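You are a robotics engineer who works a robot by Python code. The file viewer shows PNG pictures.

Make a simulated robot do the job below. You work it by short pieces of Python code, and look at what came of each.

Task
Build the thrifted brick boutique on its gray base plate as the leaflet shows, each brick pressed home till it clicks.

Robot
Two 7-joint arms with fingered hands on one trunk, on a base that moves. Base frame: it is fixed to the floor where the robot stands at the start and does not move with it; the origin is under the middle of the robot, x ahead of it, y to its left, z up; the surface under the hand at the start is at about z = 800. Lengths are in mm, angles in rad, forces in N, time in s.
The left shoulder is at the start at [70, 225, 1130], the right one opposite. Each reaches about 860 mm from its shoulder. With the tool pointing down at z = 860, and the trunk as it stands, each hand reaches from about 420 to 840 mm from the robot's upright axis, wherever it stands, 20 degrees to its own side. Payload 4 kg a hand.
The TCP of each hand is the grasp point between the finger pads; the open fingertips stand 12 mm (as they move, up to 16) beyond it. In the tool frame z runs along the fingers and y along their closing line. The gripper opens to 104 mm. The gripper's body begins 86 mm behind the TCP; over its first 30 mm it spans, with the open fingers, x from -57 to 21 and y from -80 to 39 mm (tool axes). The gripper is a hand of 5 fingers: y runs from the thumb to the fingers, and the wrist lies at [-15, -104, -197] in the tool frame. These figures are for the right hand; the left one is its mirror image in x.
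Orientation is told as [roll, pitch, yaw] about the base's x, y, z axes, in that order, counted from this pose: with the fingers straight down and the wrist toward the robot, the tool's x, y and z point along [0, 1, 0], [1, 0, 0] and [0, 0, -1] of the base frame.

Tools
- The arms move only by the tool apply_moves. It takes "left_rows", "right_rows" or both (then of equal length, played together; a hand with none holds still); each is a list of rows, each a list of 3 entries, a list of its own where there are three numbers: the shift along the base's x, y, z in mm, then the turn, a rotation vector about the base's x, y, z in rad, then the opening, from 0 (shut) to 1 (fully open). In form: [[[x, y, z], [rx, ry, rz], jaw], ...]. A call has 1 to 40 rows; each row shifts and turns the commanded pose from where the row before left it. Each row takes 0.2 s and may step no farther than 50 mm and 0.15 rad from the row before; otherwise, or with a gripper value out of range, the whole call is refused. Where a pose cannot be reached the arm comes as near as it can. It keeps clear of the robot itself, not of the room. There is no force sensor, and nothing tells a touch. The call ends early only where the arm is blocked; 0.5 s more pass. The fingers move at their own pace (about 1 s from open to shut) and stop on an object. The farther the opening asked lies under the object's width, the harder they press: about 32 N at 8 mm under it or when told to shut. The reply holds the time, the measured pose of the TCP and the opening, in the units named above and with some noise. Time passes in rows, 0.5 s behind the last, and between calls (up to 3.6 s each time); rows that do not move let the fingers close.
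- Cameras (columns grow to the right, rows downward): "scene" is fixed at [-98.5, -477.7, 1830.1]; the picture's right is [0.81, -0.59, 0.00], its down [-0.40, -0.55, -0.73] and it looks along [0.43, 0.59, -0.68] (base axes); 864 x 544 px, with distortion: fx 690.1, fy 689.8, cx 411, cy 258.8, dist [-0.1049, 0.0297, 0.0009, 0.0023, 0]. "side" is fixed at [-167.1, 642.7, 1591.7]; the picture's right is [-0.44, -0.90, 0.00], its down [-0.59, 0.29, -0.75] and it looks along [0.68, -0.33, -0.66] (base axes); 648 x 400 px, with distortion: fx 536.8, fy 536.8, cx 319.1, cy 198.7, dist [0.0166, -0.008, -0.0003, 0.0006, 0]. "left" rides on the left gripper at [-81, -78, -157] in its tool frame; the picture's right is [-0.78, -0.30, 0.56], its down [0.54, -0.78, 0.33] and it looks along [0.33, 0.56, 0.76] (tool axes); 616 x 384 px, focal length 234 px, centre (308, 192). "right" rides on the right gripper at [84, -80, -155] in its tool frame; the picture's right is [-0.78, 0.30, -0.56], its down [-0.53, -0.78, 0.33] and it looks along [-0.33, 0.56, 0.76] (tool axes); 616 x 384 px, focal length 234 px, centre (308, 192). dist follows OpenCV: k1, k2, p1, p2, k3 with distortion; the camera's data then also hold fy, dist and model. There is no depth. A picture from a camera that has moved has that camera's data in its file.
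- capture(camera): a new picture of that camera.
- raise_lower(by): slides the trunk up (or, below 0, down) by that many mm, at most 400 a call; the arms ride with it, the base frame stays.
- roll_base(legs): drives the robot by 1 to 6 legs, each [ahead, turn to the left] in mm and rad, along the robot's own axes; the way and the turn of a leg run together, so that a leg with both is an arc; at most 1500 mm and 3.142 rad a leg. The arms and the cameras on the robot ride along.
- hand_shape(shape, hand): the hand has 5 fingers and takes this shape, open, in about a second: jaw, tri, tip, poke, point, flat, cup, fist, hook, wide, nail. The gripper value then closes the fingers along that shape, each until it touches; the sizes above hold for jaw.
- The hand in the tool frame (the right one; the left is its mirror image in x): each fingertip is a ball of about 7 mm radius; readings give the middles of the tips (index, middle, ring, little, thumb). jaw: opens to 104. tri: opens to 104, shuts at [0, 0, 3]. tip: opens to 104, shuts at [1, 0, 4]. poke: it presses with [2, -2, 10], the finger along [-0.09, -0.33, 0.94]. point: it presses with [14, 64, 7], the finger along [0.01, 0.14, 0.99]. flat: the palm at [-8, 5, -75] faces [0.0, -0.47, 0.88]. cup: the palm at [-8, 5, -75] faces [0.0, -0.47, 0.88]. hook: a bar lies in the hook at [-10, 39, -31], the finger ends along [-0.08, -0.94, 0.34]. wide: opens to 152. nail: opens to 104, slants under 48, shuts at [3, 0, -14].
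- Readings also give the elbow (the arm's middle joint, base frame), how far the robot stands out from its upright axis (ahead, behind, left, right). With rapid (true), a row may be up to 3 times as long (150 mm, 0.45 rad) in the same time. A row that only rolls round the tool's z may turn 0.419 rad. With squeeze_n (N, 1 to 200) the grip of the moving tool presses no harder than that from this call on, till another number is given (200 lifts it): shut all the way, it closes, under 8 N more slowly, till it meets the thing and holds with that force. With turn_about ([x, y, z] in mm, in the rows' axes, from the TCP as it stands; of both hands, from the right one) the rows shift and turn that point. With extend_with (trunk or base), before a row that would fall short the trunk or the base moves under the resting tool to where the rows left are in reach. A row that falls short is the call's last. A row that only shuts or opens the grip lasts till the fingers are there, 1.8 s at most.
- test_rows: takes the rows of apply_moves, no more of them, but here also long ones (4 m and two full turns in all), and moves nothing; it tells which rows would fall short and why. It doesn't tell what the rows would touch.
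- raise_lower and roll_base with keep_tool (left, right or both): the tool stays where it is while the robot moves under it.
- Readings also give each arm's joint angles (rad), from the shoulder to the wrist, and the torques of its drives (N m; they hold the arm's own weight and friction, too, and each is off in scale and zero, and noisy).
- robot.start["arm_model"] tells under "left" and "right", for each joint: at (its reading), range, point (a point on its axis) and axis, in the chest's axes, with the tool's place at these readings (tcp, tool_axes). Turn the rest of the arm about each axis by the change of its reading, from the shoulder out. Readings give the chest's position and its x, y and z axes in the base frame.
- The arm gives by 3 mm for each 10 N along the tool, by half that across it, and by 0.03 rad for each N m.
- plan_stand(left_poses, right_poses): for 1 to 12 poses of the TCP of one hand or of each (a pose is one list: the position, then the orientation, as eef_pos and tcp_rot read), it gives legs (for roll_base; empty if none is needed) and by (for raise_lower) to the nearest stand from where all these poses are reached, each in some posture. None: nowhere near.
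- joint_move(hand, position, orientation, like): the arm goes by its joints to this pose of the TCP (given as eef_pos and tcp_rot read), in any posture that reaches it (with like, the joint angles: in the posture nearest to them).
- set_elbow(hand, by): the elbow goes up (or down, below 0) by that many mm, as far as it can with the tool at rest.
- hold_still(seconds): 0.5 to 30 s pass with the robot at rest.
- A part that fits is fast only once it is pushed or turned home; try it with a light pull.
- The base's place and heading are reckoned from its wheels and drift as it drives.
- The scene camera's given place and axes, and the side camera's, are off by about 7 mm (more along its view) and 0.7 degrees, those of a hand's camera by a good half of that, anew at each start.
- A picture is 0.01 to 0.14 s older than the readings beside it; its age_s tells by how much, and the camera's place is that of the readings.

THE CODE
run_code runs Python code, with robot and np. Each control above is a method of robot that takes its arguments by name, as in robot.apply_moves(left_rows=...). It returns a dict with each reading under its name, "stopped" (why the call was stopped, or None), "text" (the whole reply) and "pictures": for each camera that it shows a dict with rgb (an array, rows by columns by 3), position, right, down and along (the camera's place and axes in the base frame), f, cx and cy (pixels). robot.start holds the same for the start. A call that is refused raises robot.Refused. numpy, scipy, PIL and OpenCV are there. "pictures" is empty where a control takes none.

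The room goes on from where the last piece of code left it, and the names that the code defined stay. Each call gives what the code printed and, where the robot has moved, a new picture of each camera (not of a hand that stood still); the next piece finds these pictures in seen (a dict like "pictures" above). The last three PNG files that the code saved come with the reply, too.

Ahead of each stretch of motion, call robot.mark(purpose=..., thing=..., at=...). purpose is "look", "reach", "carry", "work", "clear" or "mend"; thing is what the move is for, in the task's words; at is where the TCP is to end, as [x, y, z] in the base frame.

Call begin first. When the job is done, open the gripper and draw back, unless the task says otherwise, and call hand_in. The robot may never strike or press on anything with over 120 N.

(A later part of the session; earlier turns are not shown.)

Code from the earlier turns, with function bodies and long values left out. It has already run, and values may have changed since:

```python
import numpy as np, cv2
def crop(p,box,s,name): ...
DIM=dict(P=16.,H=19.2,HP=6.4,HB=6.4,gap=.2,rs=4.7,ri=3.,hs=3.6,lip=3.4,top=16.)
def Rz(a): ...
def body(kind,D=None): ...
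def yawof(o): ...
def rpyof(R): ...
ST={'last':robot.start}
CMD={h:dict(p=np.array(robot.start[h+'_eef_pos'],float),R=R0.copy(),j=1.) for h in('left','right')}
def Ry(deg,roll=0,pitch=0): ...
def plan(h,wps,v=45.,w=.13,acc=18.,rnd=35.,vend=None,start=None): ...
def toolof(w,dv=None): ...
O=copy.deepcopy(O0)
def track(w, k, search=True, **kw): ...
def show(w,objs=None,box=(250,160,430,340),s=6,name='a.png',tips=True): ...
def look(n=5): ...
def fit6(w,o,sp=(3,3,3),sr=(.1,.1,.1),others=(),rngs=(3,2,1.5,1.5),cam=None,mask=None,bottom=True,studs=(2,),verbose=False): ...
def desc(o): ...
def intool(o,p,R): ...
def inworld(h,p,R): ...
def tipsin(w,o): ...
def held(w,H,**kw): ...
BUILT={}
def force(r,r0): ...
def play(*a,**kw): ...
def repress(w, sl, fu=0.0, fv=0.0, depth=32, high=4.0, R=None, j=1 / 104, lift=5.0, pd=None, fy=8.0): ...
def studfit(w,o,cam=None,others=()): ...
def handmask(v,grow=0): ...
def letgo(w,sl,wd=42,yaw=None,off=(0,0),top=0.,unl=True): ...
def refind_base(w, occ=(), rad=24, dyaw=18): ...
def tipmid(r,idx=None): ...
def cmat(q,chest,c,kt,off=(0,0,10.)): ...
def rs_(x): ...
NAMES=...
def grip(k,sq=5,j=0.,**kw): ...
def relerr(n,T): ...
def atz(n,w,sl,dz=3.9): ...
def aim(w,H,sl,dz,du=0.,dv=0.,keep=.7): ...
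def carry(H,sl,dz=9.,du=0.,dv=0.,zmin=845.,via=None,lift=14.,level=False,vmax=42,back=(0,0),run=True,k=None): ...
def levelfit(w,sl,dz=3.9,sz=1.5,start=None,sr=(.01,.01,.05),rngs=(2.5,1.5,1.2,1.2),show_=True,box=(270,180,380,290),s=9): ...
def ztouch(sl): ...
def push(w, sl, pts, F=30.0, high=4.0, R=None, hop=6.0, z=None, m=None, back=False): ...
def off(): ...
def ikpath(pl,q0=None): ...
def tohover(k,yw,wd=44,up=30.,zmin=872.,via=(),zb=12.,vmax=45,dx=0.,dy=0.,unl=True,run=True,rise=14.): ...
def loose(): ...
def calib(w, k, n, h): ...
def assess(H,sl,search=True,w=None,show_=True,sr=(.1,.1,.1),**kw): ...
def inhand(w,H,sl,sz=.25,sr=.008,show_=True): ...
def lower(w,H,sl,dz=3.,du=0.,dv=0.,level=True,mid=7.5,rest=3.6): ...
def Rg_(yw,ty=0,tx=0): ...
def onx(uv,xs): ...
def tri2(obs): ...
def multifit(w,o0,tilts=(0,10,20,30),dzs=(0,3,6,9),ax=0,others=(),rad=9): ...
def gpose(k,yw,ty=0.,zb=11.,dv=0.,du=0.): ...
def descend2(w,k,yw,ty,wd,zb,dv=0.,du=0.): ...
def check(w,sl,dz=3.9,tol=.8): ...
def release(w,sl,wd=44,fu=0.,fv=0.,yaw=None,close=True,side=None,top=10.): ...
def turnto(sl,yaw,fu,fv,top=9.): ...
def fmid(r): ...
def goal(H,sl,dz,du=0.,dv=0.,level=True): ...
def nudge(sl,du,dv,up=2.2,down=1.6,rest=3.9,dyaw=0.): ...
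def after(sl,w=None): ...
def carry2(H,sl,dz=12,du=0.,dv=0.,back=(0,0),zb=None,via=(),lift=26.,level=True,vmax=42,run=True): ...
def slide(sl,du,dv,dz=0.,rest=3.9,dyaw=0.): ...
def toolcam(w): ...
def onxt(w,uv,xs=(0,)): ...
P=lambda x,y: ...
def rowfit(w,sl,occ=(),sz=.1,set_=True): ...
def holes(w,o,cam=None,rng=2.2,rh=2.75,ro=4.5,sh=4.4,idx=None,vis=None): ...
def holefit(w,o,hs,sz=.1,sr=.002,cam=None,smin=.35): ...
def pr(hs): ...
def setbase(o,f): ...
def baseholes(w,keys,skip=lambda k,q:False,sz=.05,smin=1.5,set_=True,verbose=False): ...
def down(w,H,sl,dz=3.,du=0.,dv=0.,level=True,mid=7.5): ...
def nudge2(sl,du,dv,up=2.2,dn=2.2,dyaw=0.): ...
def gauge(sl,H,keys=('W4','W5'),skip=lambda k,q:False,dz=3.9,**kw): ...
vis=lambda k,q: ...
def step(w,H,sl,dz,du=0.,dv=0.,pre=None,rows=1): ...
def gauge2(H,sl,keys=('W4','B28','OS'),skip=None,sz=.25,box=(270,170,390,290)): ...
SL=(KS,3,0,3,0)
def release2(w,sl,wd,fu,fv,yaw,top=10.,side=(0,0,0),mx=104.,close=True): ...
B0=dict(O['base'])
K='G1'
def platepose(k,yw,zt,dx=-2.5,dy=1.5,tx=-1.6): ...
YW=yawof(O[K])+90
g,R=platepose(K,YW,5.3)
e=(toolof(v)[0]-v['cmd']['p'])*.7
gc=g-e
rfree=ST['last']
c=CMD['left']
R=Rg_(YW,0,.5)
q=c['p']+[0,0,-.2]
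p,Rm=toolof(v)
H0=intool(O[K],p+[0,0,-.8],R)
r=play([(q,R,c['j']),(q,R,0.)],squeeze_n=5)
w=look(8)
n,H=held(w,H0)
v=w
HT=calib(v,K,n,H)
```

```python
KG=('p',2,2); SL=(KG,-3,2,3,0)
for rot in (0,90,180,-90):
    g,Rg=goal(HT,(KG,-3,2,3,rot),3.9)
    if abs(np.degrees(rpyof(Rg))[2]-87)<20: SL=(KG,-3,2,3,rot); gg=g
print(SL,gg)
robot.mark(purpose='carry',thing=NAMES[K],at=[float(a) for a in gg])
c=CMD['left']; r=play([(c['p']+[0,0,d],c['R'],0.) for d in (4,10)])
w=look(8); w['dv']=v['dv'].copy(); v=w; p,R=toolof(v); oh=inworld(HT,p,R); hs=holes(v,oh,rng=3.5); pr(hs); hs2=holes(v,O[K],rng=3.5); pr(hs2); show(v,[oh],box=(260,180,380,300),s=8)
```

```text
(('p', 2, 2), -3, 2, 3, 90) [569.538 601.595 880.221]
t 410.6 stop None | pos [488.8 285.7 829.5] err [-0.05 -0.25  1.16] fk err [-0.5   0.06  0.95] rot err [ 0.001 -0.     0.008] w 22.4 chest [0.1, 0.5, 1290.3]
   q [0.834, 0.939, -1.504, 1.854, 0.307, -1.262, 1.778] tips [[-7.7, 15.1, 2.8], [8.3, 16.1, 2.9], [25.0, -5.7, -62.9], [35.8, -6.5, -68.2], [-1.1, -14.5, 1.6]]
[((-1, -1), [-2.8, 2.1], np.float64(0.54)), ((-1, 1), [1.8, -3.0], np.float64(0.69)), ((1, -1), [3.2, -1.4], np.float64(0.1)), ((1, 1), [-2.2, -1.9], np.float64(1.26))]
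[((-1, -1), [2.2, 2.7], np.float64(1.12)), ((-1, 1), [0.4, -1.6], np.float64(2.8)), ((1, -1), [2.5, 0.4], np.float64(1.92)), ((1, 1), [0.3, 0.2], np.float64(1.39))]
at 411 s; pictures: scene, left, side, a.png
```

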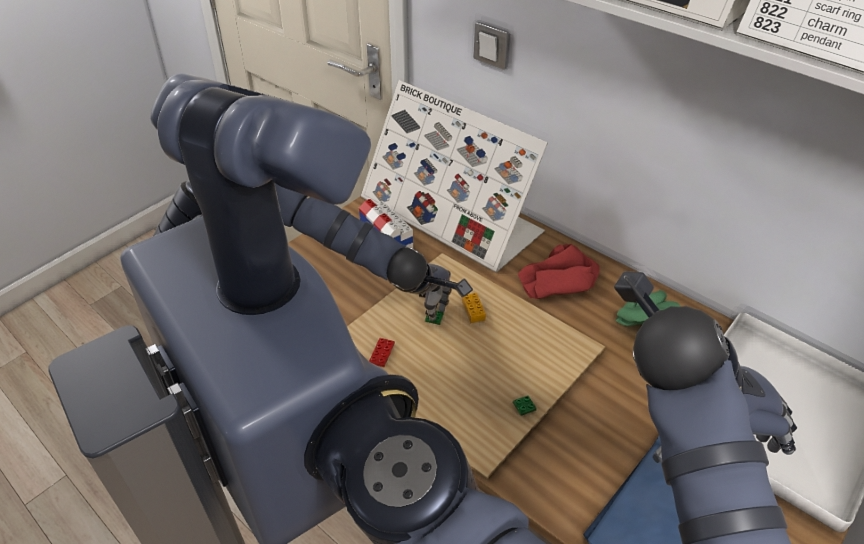

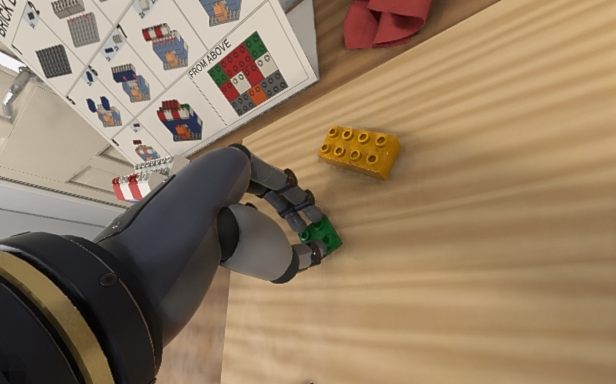

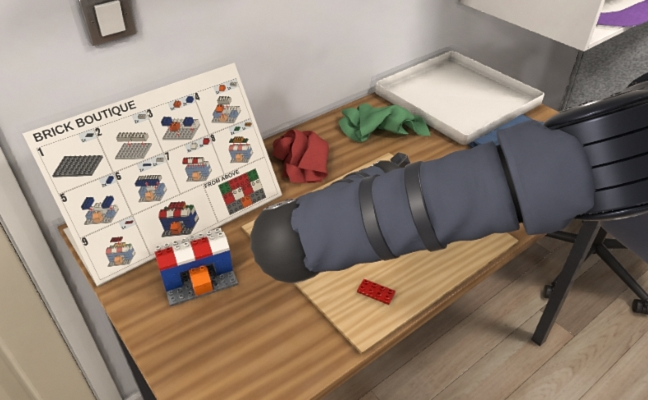

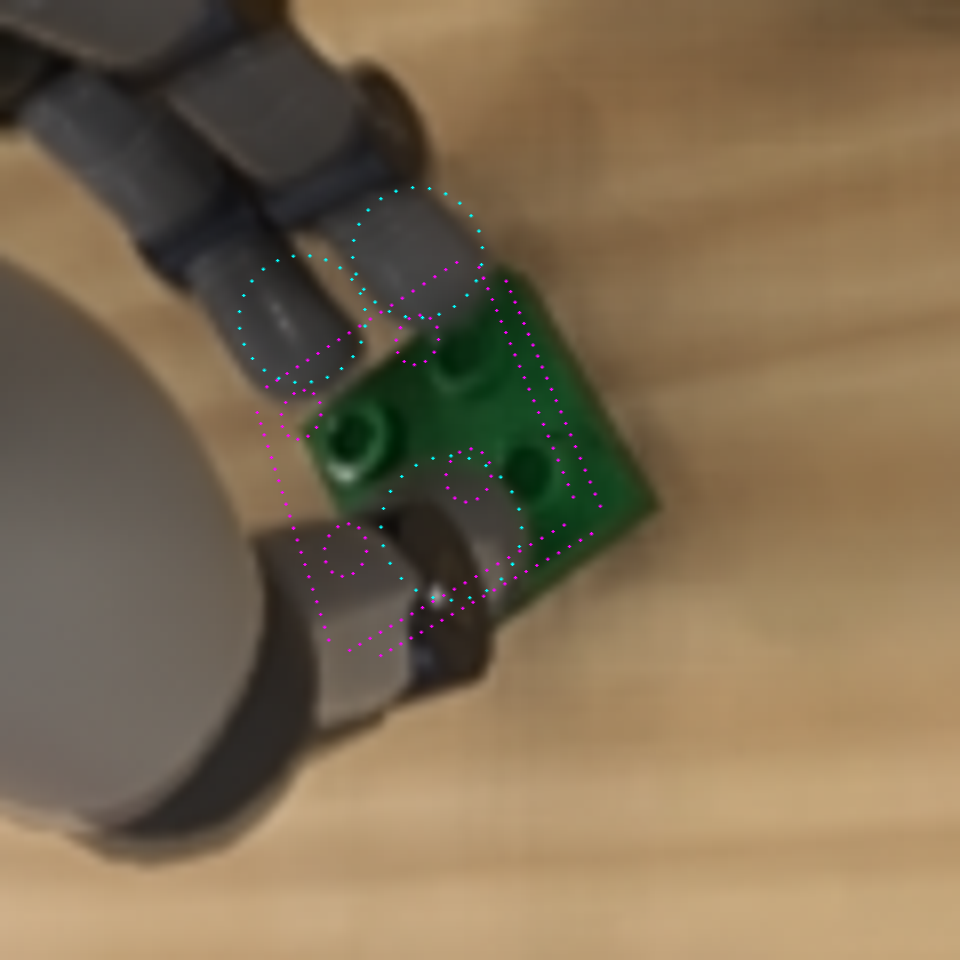

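```python
O[K]['on']='board'; c=CMD['left']
robot.mark(purpose='mend',thing=NAMES[K],at=[float(O[K]['p'][0]),float(O[K]['p'][1]),803.])
r=play([(c['p']+[0,0,6],c['R'],45/104),(c['p']+[0,0,14],c['R'],70/104)])
r=robot.hand_shape(shape='nail',hand='left'); ST['last']=r; CMD['left']['j']=1.
v=look(8); O[K]['R']=Rz(np.radians(8))@O[K]['R']; track(v,K); print(desc(O[K]),v['read']['left_fingertips']); show(v,loose(),box=(240,140,420,330),s=6); pr(holes(v,O[K]))
```

```text
t 411.8 stop None | pos [488.3 285.1 842.2] err [-0.55 -0.85 -0.14] fk err [0.03 0.89 0.98] rot err [ 0.001 -0.     0.008] w 62.3 chest [0.2, 0.5, 1290.3]
   q [0.85, 0.956, -1.491, 1.888, 0.328, -1.288, 1.763] tips [[-9.6, 41.2, 3.6], [9.1, 39.9, 4.2], [24.8, -6.6, -56.2], [36.0, -7.9, -61.4], [0.2, -42.1, 3.3]]
n 357 mad 0.136
G1 moved [-1.26 -1.66] -2.6 now [483.73 286.13 810.35] -53.53 dv [-0.393  0.141  0.384  0.     0.    -0.001]
  mads {'Y': 0.16, 'G1': 0.1}
p [483.73 286.13 810.35] yaw -53.53 tilt [0. 0.] [[-1.6, 58.7, 2.3], [9.1, -2.7, -42.0], [24.8, -6.6, -56.2], [36.0, -7.9, -61.4], [-0.3, -60.1, 1.9]]
[((-1, -1), [-0.2, -0.0], np.float64(3.19)), ((-1, 1), [-0.2, -0.0], np.float64(3.33)), ((1, -1), [-0.2, 0.1], np.float64(3.33)), ((1, 1), [-0.2, -0.0], np.float64(3.43))]
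at 413 s; pictures: scene, left, side, a.png
```

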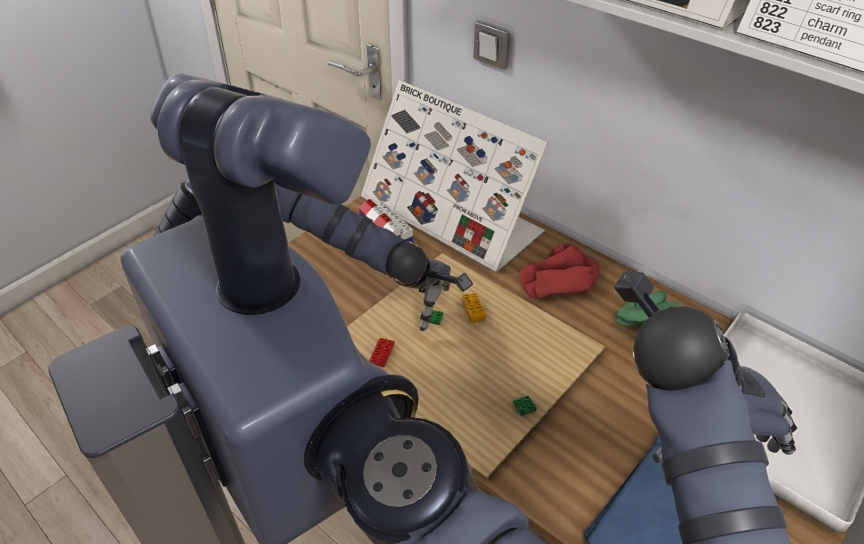

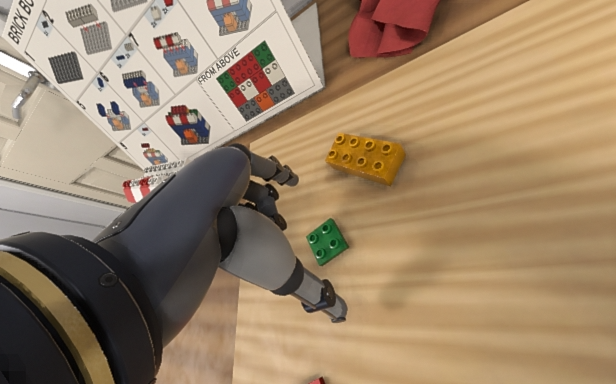

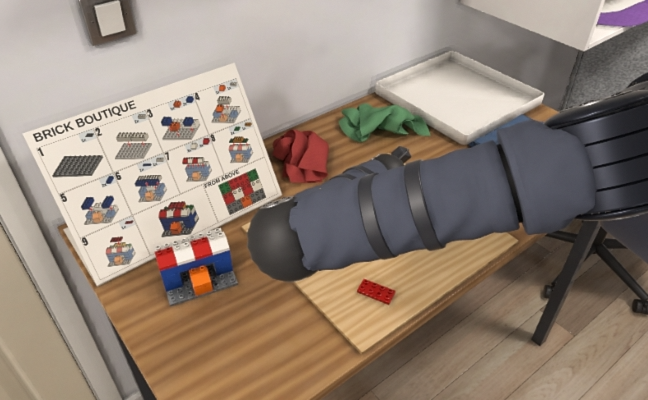

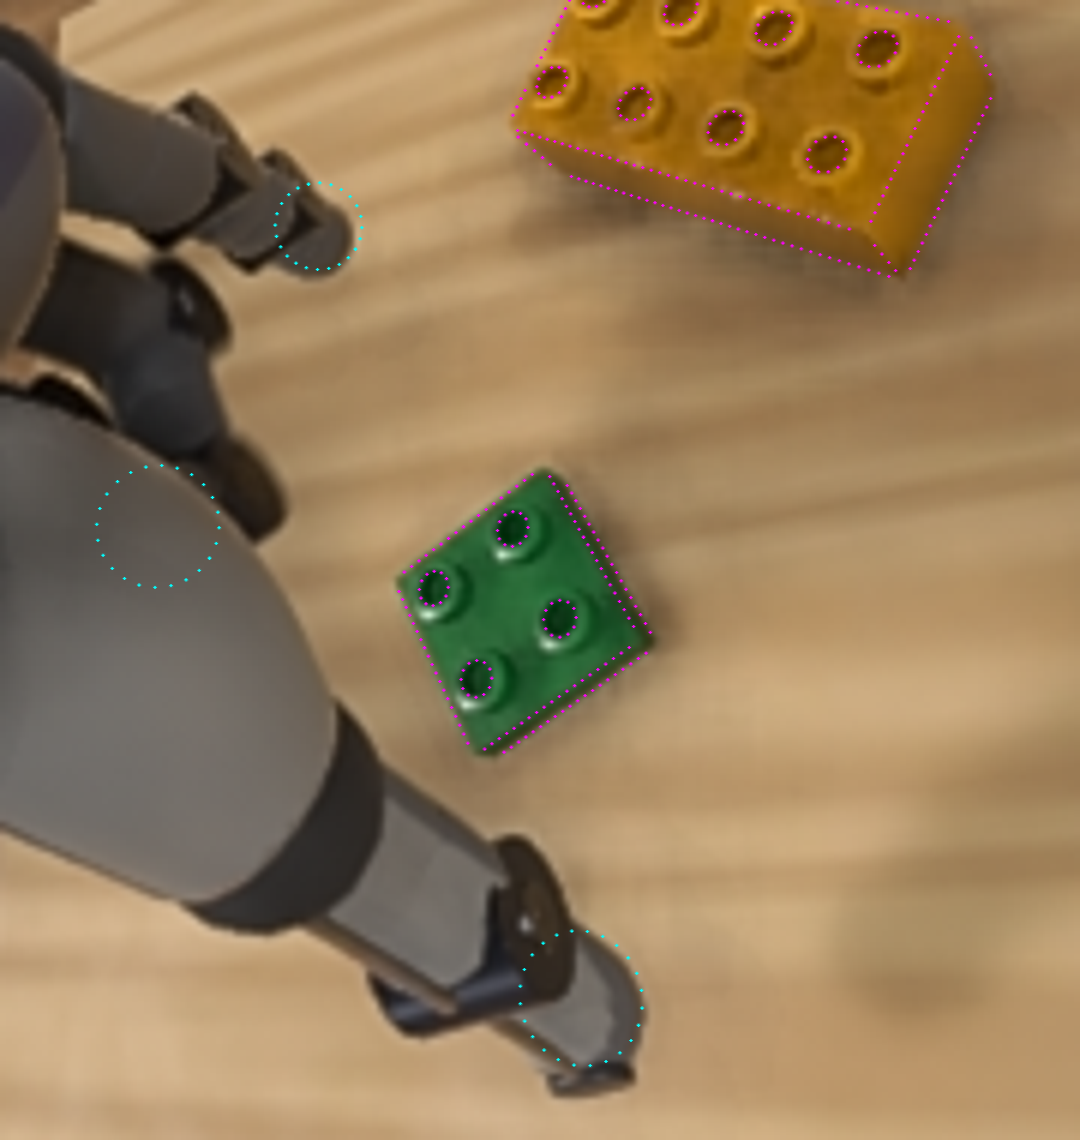

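```python
def nailpose(k,yw,zn,ty=0.,dx=0.,dy=0.,tx=0.,pin=(-1.5,0,-7.5)):
    # zn: height of the nails above the thing's foot
    o=O[k]; R=Rg_(yw,ty,tx); return o['p']+Ry(yw)@[dx,dy,0]+[0,0,zn]-R@np.array(pin),R
YW=yawof(O[K])+90; TY=6.
g,R=nailpose(K,YW,23,TY,dx=-1.5); e=(toolof(v)[0]-v['cmd']['p'])*.7; gc=g-e; c=CMD['left']; j=42/104
pl=plan('left',[(gc,R,j)],v=6,acc=4)+[(gc,R,j)]*2
print([(p.round(0).tolist(),round(j_*104)) for p,_,j_ in pl])
r=play(pl,squeeze_n=8)
v=look(8); track(v,K); print(v['read']['left_fingertips'],tipsin(v,O[K])); show(v,loose(),box=(240,160,400,320),s=7); crop(v,(240,160,400,320),7,'b.png')
```

```text
[([488.0, 286.0, 840.0], 96), ([487.0, 286.0, 836.0], 79), ([485.0, 286.0, 831.0], 62), ([484.0, 286.0, 827.0], 48), ([484.0, 286.0, 825.0], 42), ([484.0, 286.0, 825.0], 42), ([484.0, 286.0, 825.0], 42)]
t 417.0 stop None | pos [482.8 285.3 827.3] err [-0.87 -1.04  1.9 ] fk err [-0.6   0.02  1.55] rot err [-0.004 -0.003  0.01 ] w 41.5 chest [0.3, 0.5, 1290.4]
   q [0.838, 0.857, -1.496, 1.817, 0.335, -1.452, 1.805] tips [[-1.1, 26.7, -14.2], [8.7, -3.9, -47.6], [24.8, -6.6, -56.2], [36.0, -7.9, -61.4], [-0.8, -28.1, -15.2]]
n 360 mad 0.135
G1 moved [-0.01 -0.07] 0.12 now [483.72 286.07 810.35] -53.4 dv [-0.256  0.92   0.512 -0.001 -0.     0.   ]
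  mads {'Y': 0.17, 'G1': 0.11}
[[-1.1, 26.7, -14.2], [8.7, -3.9, -47.6], [24.8, -6.6, -56.2], [36.0, -7.9, -61.4], [-0.8, -28.1, -15.2]] [[1.4, 26.1, 30.8], [-4.8, -4.6, 65.0], [1.6, -28.7, 31.8]]
at 417 s; pictures: scene, left, side, a.png, b.png
```

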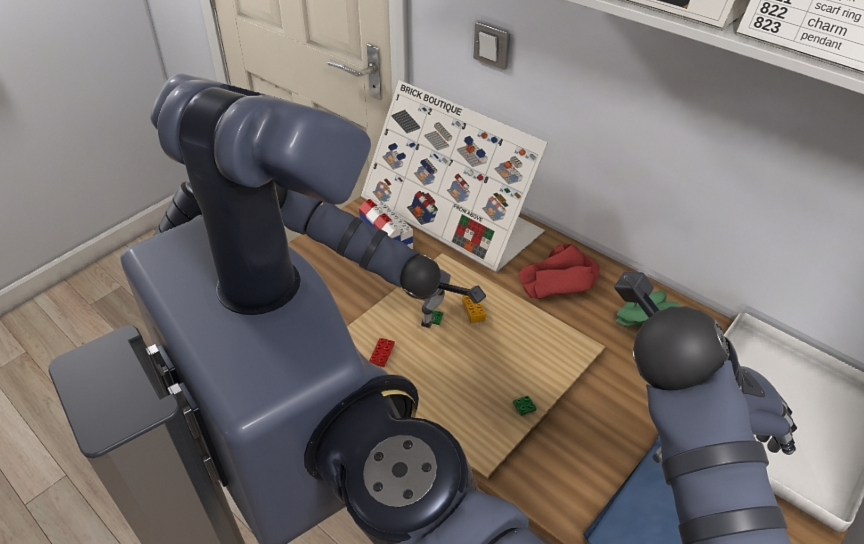

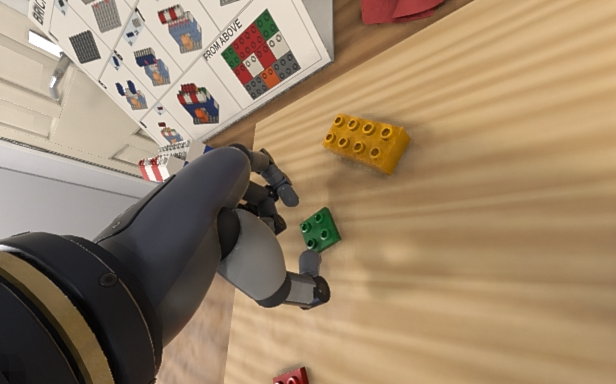

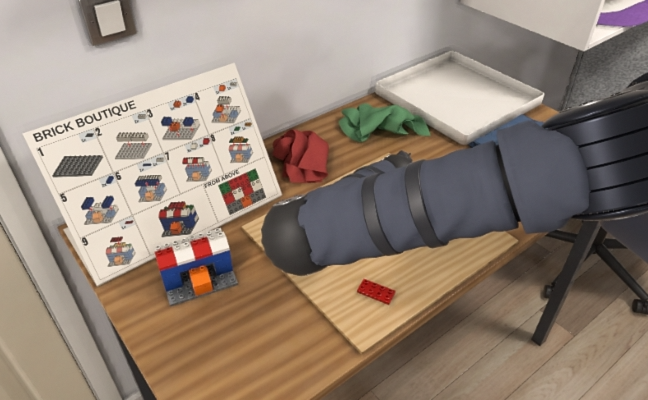

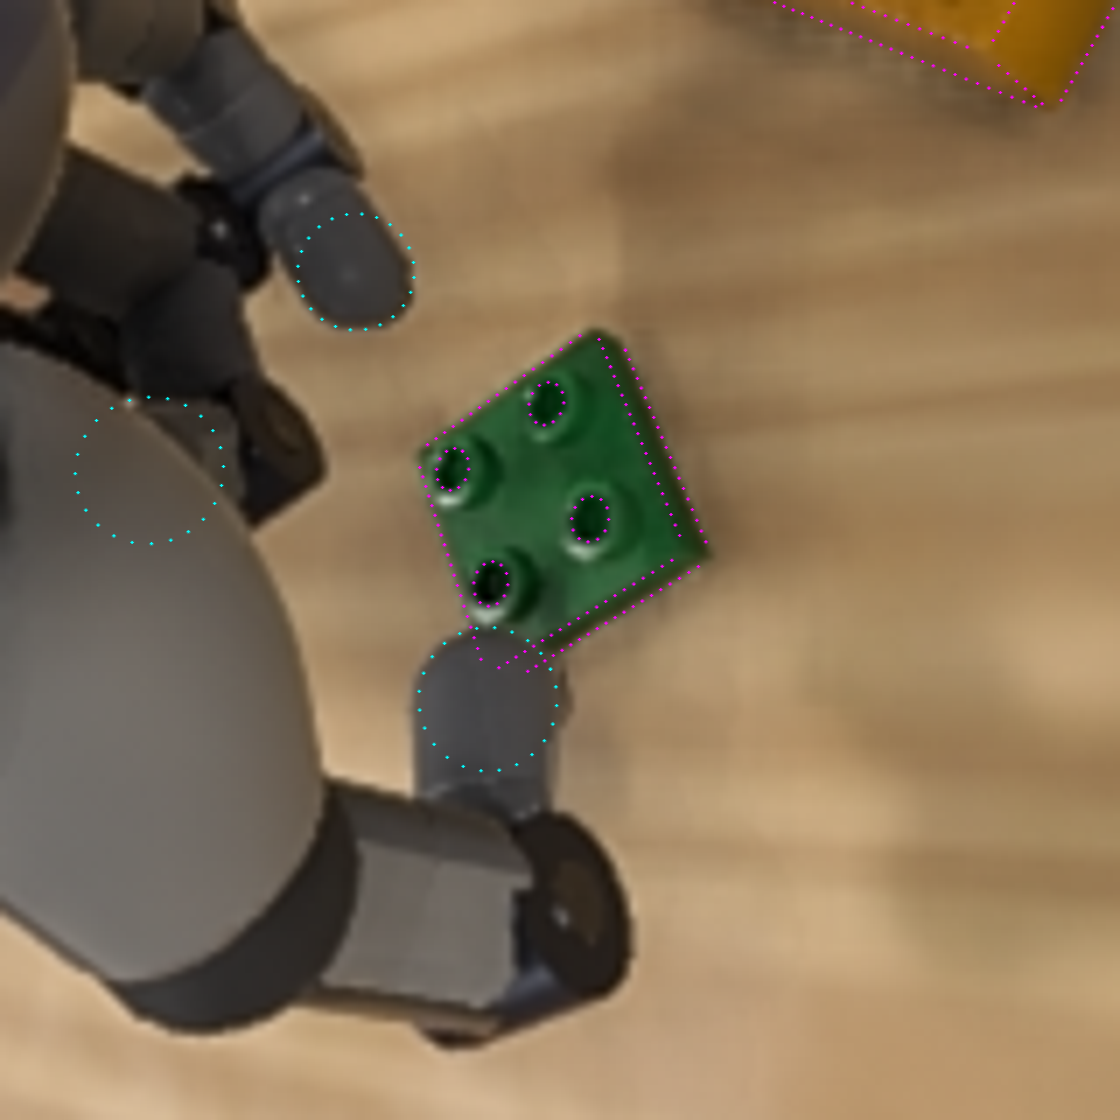

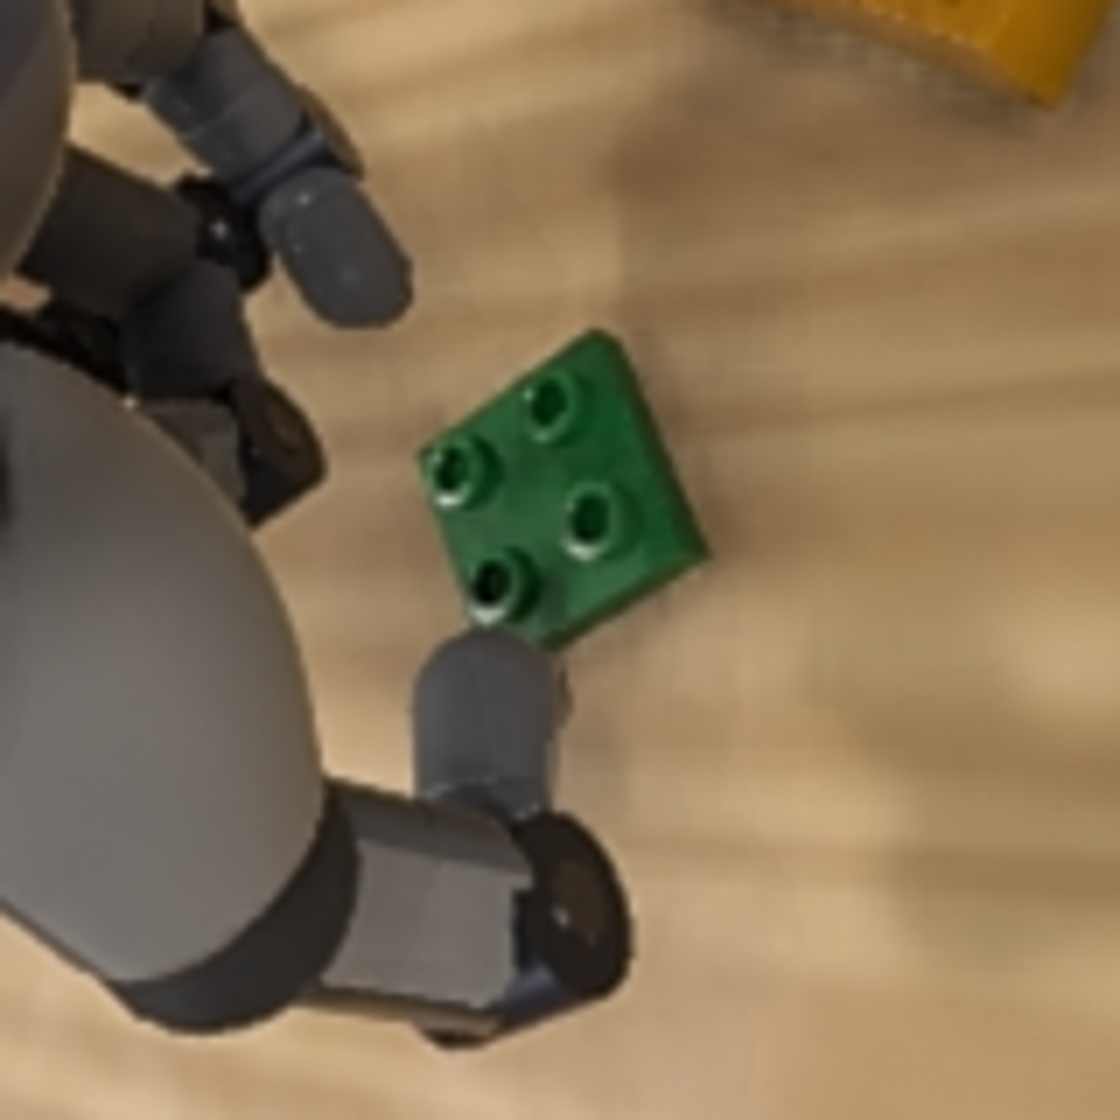

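```python
YW=yawof(O[K])+90
g,R=nailpose(K,YW,6.2,TY,dx=-1.5,pin=(-1,-.7,-14.7)); e=(toolof(v)[0]-v['cmd']['p'])*np.array([.7,.7,.5]); gc=g-e; rfree=ST['last']
r=play(plan('left',[(gc+[0,0,15],R,j),(gc+[0,0,5],None,None),(gc,None,None)],v=10,acc=6,rnd=3,vend=2),squeeze_n=5); print(force(r,rfree).round(1))
v=look(8); track(v,K); print(tipsin(v,O[K])); show(v,loose(),box=(240,160,380,300),s=7)
```

```text
t 418.3 stop None | pos [484.4 285.8 802. ] err [ 0.05 -1.5   0.81] fk err [-0.92 -0.83  1.49] rot err [-0.004 -0.006  0.006] w 42.1 chest [0.0, 0.4, 1290.4]
   q [0.803, 0.827, -1.503, 1.749, 0.302, -1.405, 1.819] tips [[-1.3, 28.3, -13.9], [9.0, -3.1, -47.2], [25.4, -7.1, -55.2], [35.8, -8.1, -61.0], [-0.6, -28.6, -15.0]]
[-0.1  0.5  3.1]
n 352 mad 0.147
G1 moved [-0.17  0.04] -0.17 now [483.55 286.1  810.35] -53.57 dv [-0.314  1.305  0.656 -0.001  0.    -0.001]
  mads {'Y': 0.15, 'G1': 0.15}
[[1.4, 29.1, 6.6], [-5.3, -2.4, 40.7], [1.3, -27.8, 7.7]]
at 418 s; pictures: scene, left, side, a.png
```

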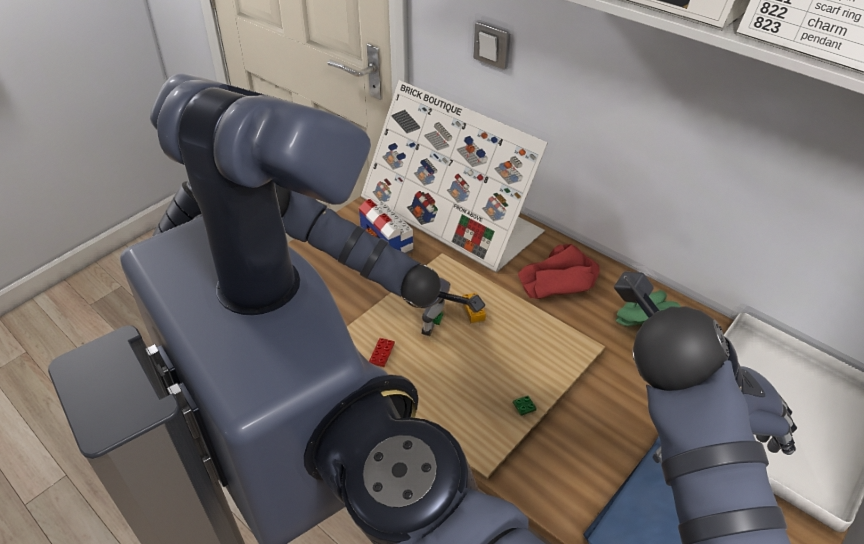

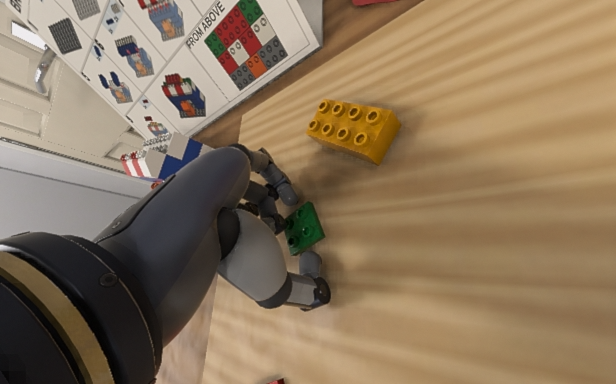

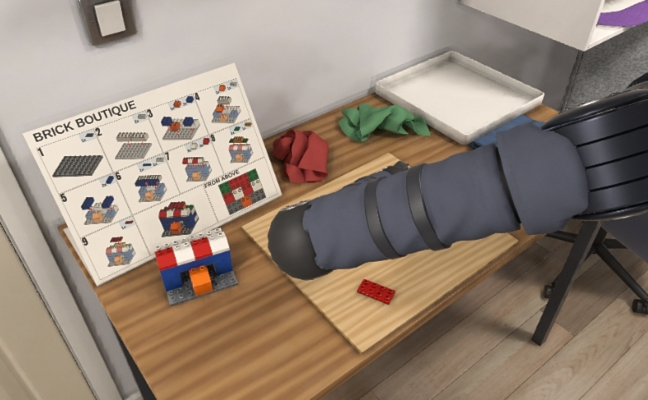

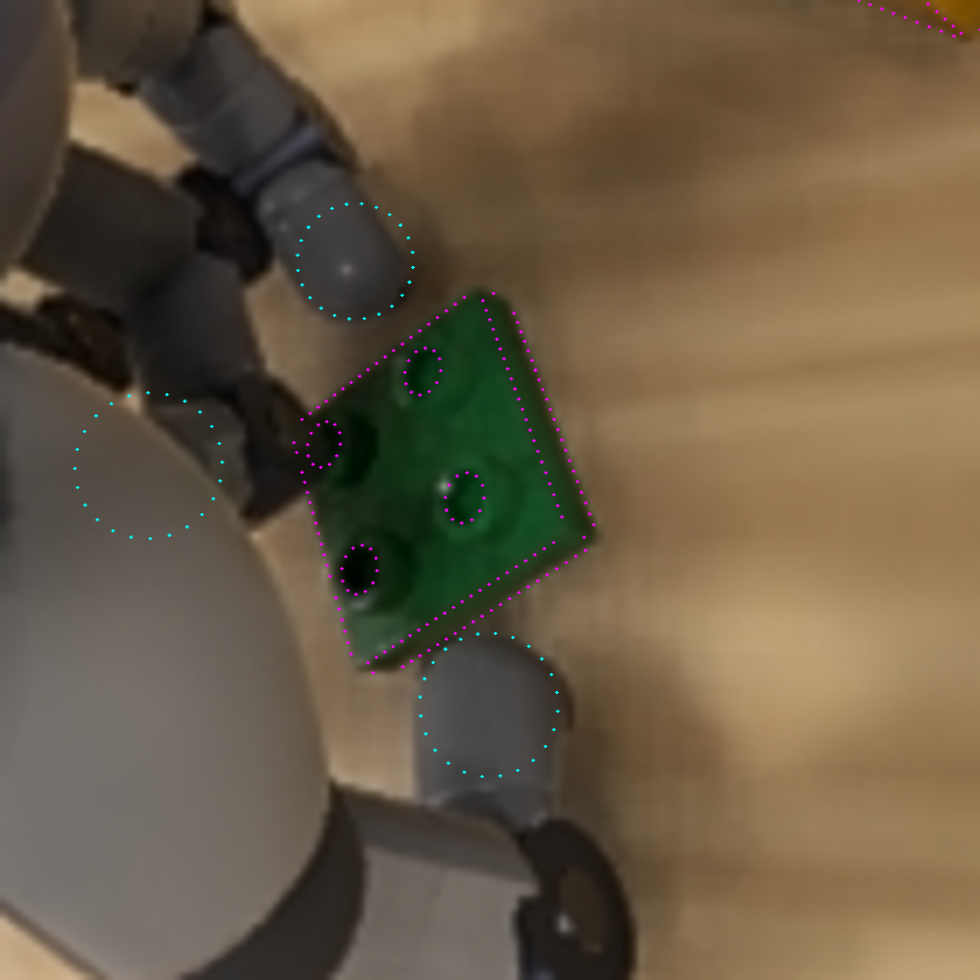

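```python
c=CMD['left']; q=c['p']+[0,0,-.8]; p,Rm=toolof(v); H0=intool(O[K],p,Rm)
r=play([(q,c['R'],0.),(q,c['R'],0.)],squeeze_n=5); print(force(r,rfree).round(1)); O[K]['on']='hand'
w=look(10); w['dv']=v['dv'].copy(); v=w; track(v,K); print(desc(O[K]),tipsin(v,O[K])); hs=holes(v,O[K],rng=3); pr(hs)
f=fit6(v,O[K],sp=(2,2,1.5),sr=(.08,.08,.05),rngs=(1.5,1.2,1.2)); print('free',desc(f))
show(v,[O[K]],box=(255,180,365,290),s=9); crop(v,(255,180,365,290),9,'b.png')
```

```text
t 420.0 stop None | pos [484.7 285.6 801.6] err [ 0.35 -1.7   1.21] fk err [ 0.33 -0.56  2.3 ] rot err [ 0.001 -0.001  0.008] w 28.1 chest [-0.1, 0.4, 1290.6]
   q [0.819, 0.822, -1.522, 1.742, 0.309, -1.407, 1.826] tips [[-2.2, 19.9, -13.6], [7.5, -4.0, -53.6], [24.8, -7.2, -62.1], [36.3, -7.4, -66.8], [-2.1, -21.7, -14.5]]
[1.  0.2 3. ]
n 315 mad 0.13
G1 moved [-0.36 -0.51] -0.07 now [483.19 285.59 810.35] -53.64 dv [-0.522  1.166  0.575 -0.001  0.    -0.001]
  mads {'Y': 0.14, 'G1': 0.11}
p [483.19 285.59 810.35] yaw -53.64 tilt [0. 0.] [[2.5, 21.6, 5.7], [-2.7, -2.4, 46.5], [3.0, -20.0, 6.6]]
[((-1, -1), [-0.2, 0.1], np.float64(4.64)), ((-1, 1), [-0.0, 0.1], np.float64(3.03)), ((1, -1), [-0.0, -0.0], np.float64(1.95)), ((1, 1), [0.2, 0.1], np.float64(1.38))]
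free p [483.19 285.7  810.25] yaw -53.57 tilt [-0.04  0.11] sd [0.55 0.6  0.91 0.88 1.2  0.67] mad 0.11 n 82
at 420 s; pictures: scene, left, side, a.png, b.png
```

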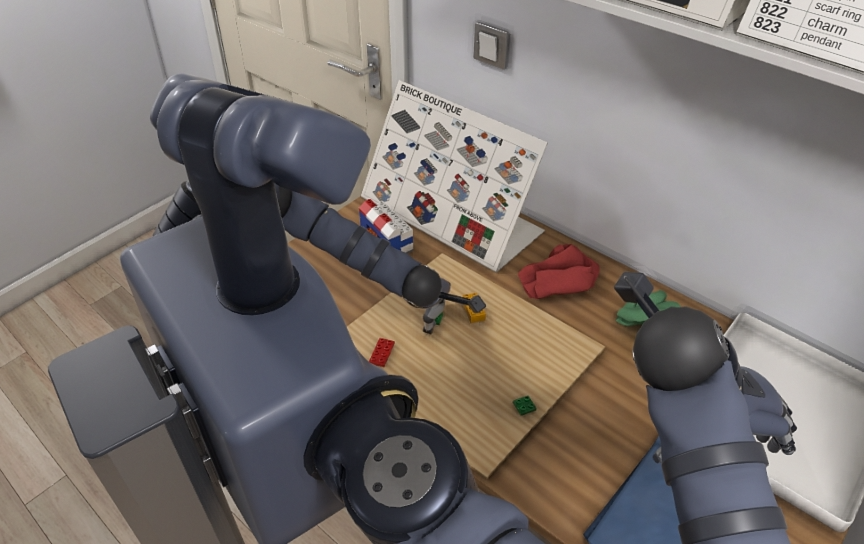

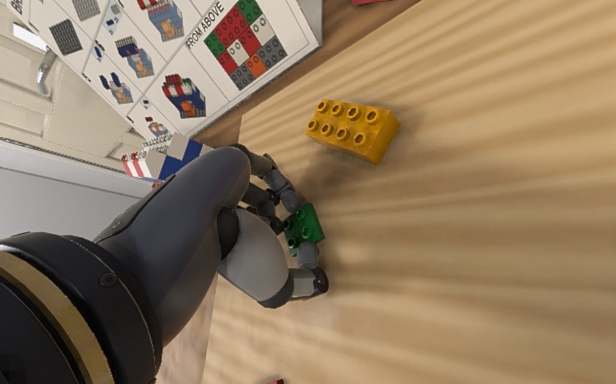

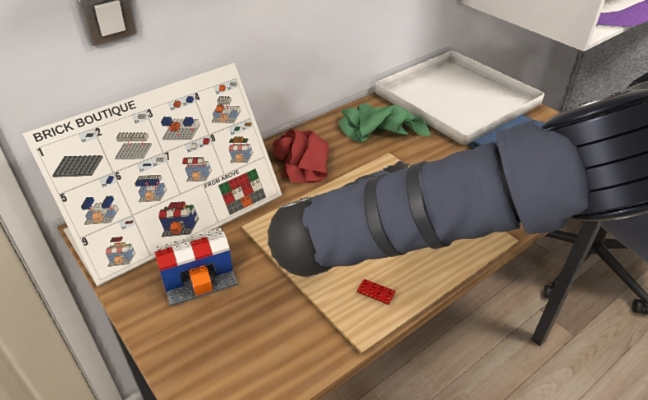

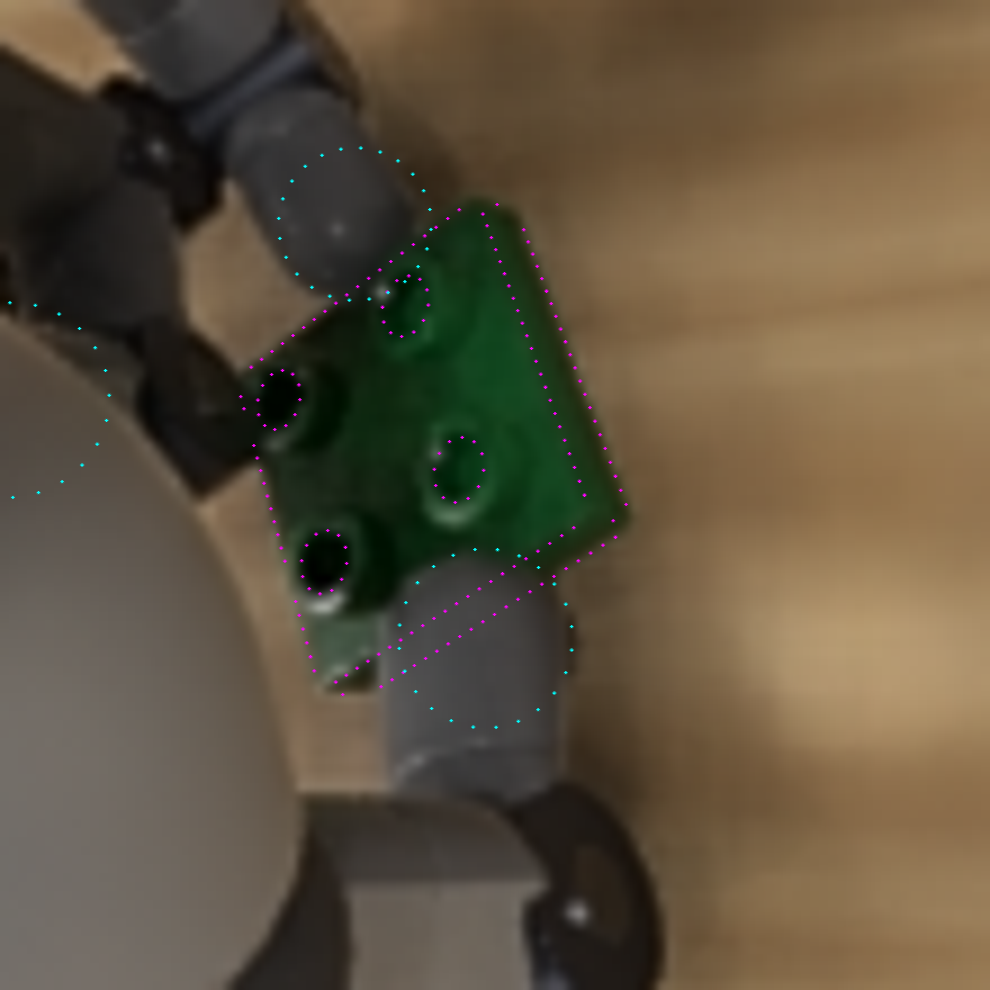

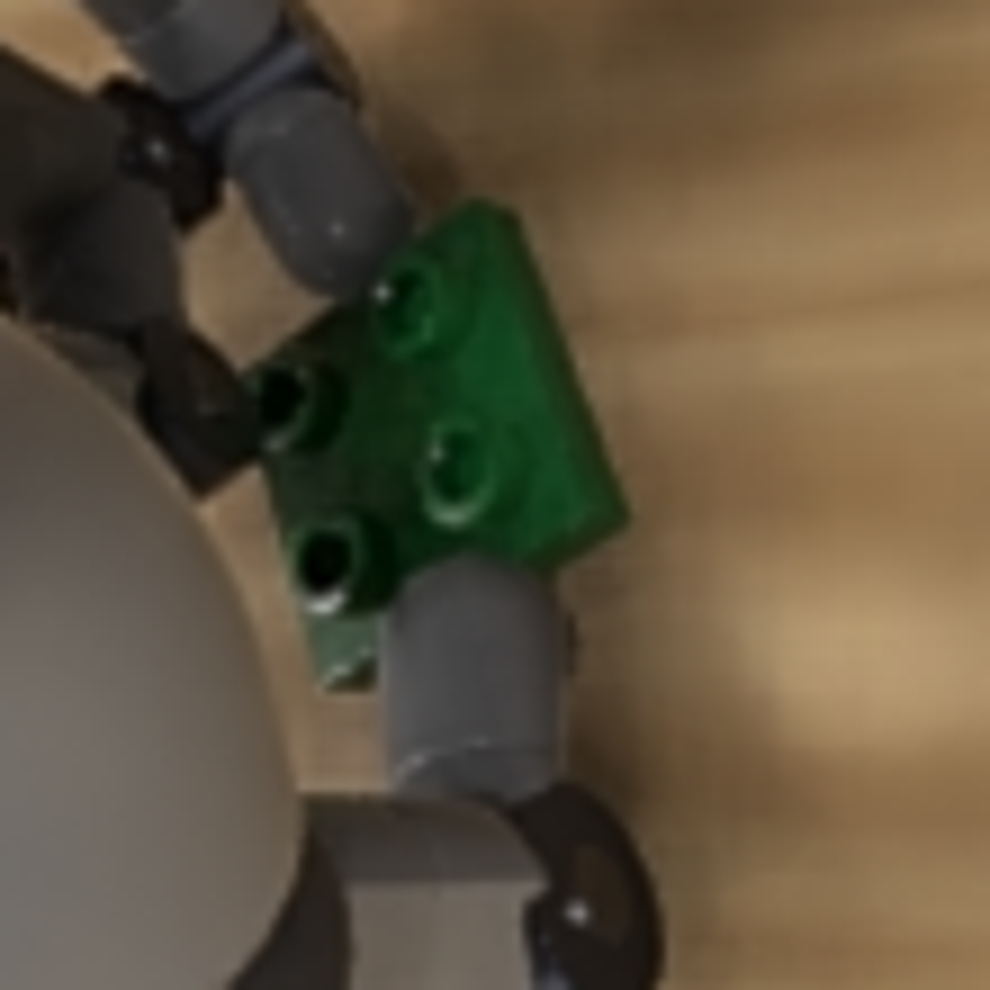

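```python
p,R=toolof(v); HT=intool(O[K],p,R); print(HT['p'])
for rot in (0,90,180,-90):
    g,Rg=goal(HT,(KG,-3,2,3,rot),3.9,level=False)
    if abs(np.degrees(rpyof(Rg))[2]-87)<20: SL=(KG,-3,2,3,rot); gg=g
print(SL,gg)
robot.mark(purpose='carry',thing=NAMES[K],at=[float(a) for a in gg])
c=CMD['left']; r=play([(c['p']+[0,0,d],c['R'],0.) for d in (4,11)])
w=look(10); w['dv']=v['dv'].copy(); v=w; p,R=toolof(v); oh=inworld(HT,p,R); hs=holes(v,oh,rng=3.5); pr(hs)
f=fit6(v,oh,sp=(2,2,1.5),sr=(.08,.08,.05),rngs=(2,1.5,1.2)); print('free',desc(f),intool(f,p,R)['p'].round(2))
show(v,[oh],box=(255,180,365,290),s=9)
```

```text
[-0.045 -1.658 -7.65 ]
(('p', 2, 2), -3, 2, 3, 90) [565.602 600.553 861.374]
t 420.8 stop None | pos [482.8 286.6 812.4] err [-1.55 -0.7   1.01] fk err [-0.99  0.53  1.22] rot err [-0.     0.001  0.006] w 27.6 chest [0.1, 0.4, 1290.5]
   q [0.827, 0.838, -1.511, 1.773, 0.323, -1.428, 1.813] tips [[-1.0, 20.4, -13.9], [8.0, -3.5, -57.0], [24.8, -5.3, -64.9], [35.4, -6.0, -69.3], [-2.1, -21.7, -14.5]]
[((-1, -1), [0.5, 0.2], np.float64(4.27)), ((-1, 1), [0.5, 0.4], np.float64(3.12)), ((1, -1), [1.5, -0.4], np.float64(2.1)), ((1, 1), [1.6, -0.6], np.float64(2.02))]
free p [482.09 286.33 820.08] yaw -53.05 tilt [-0.77  4.42] sd [0.53 0.59 0.88 0.83 1.07 0.65] mad 0.15 n 87 [-0.1  -1.61 -7.2 ]
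at 421 s; pictures: scene, left, side, a.png
```

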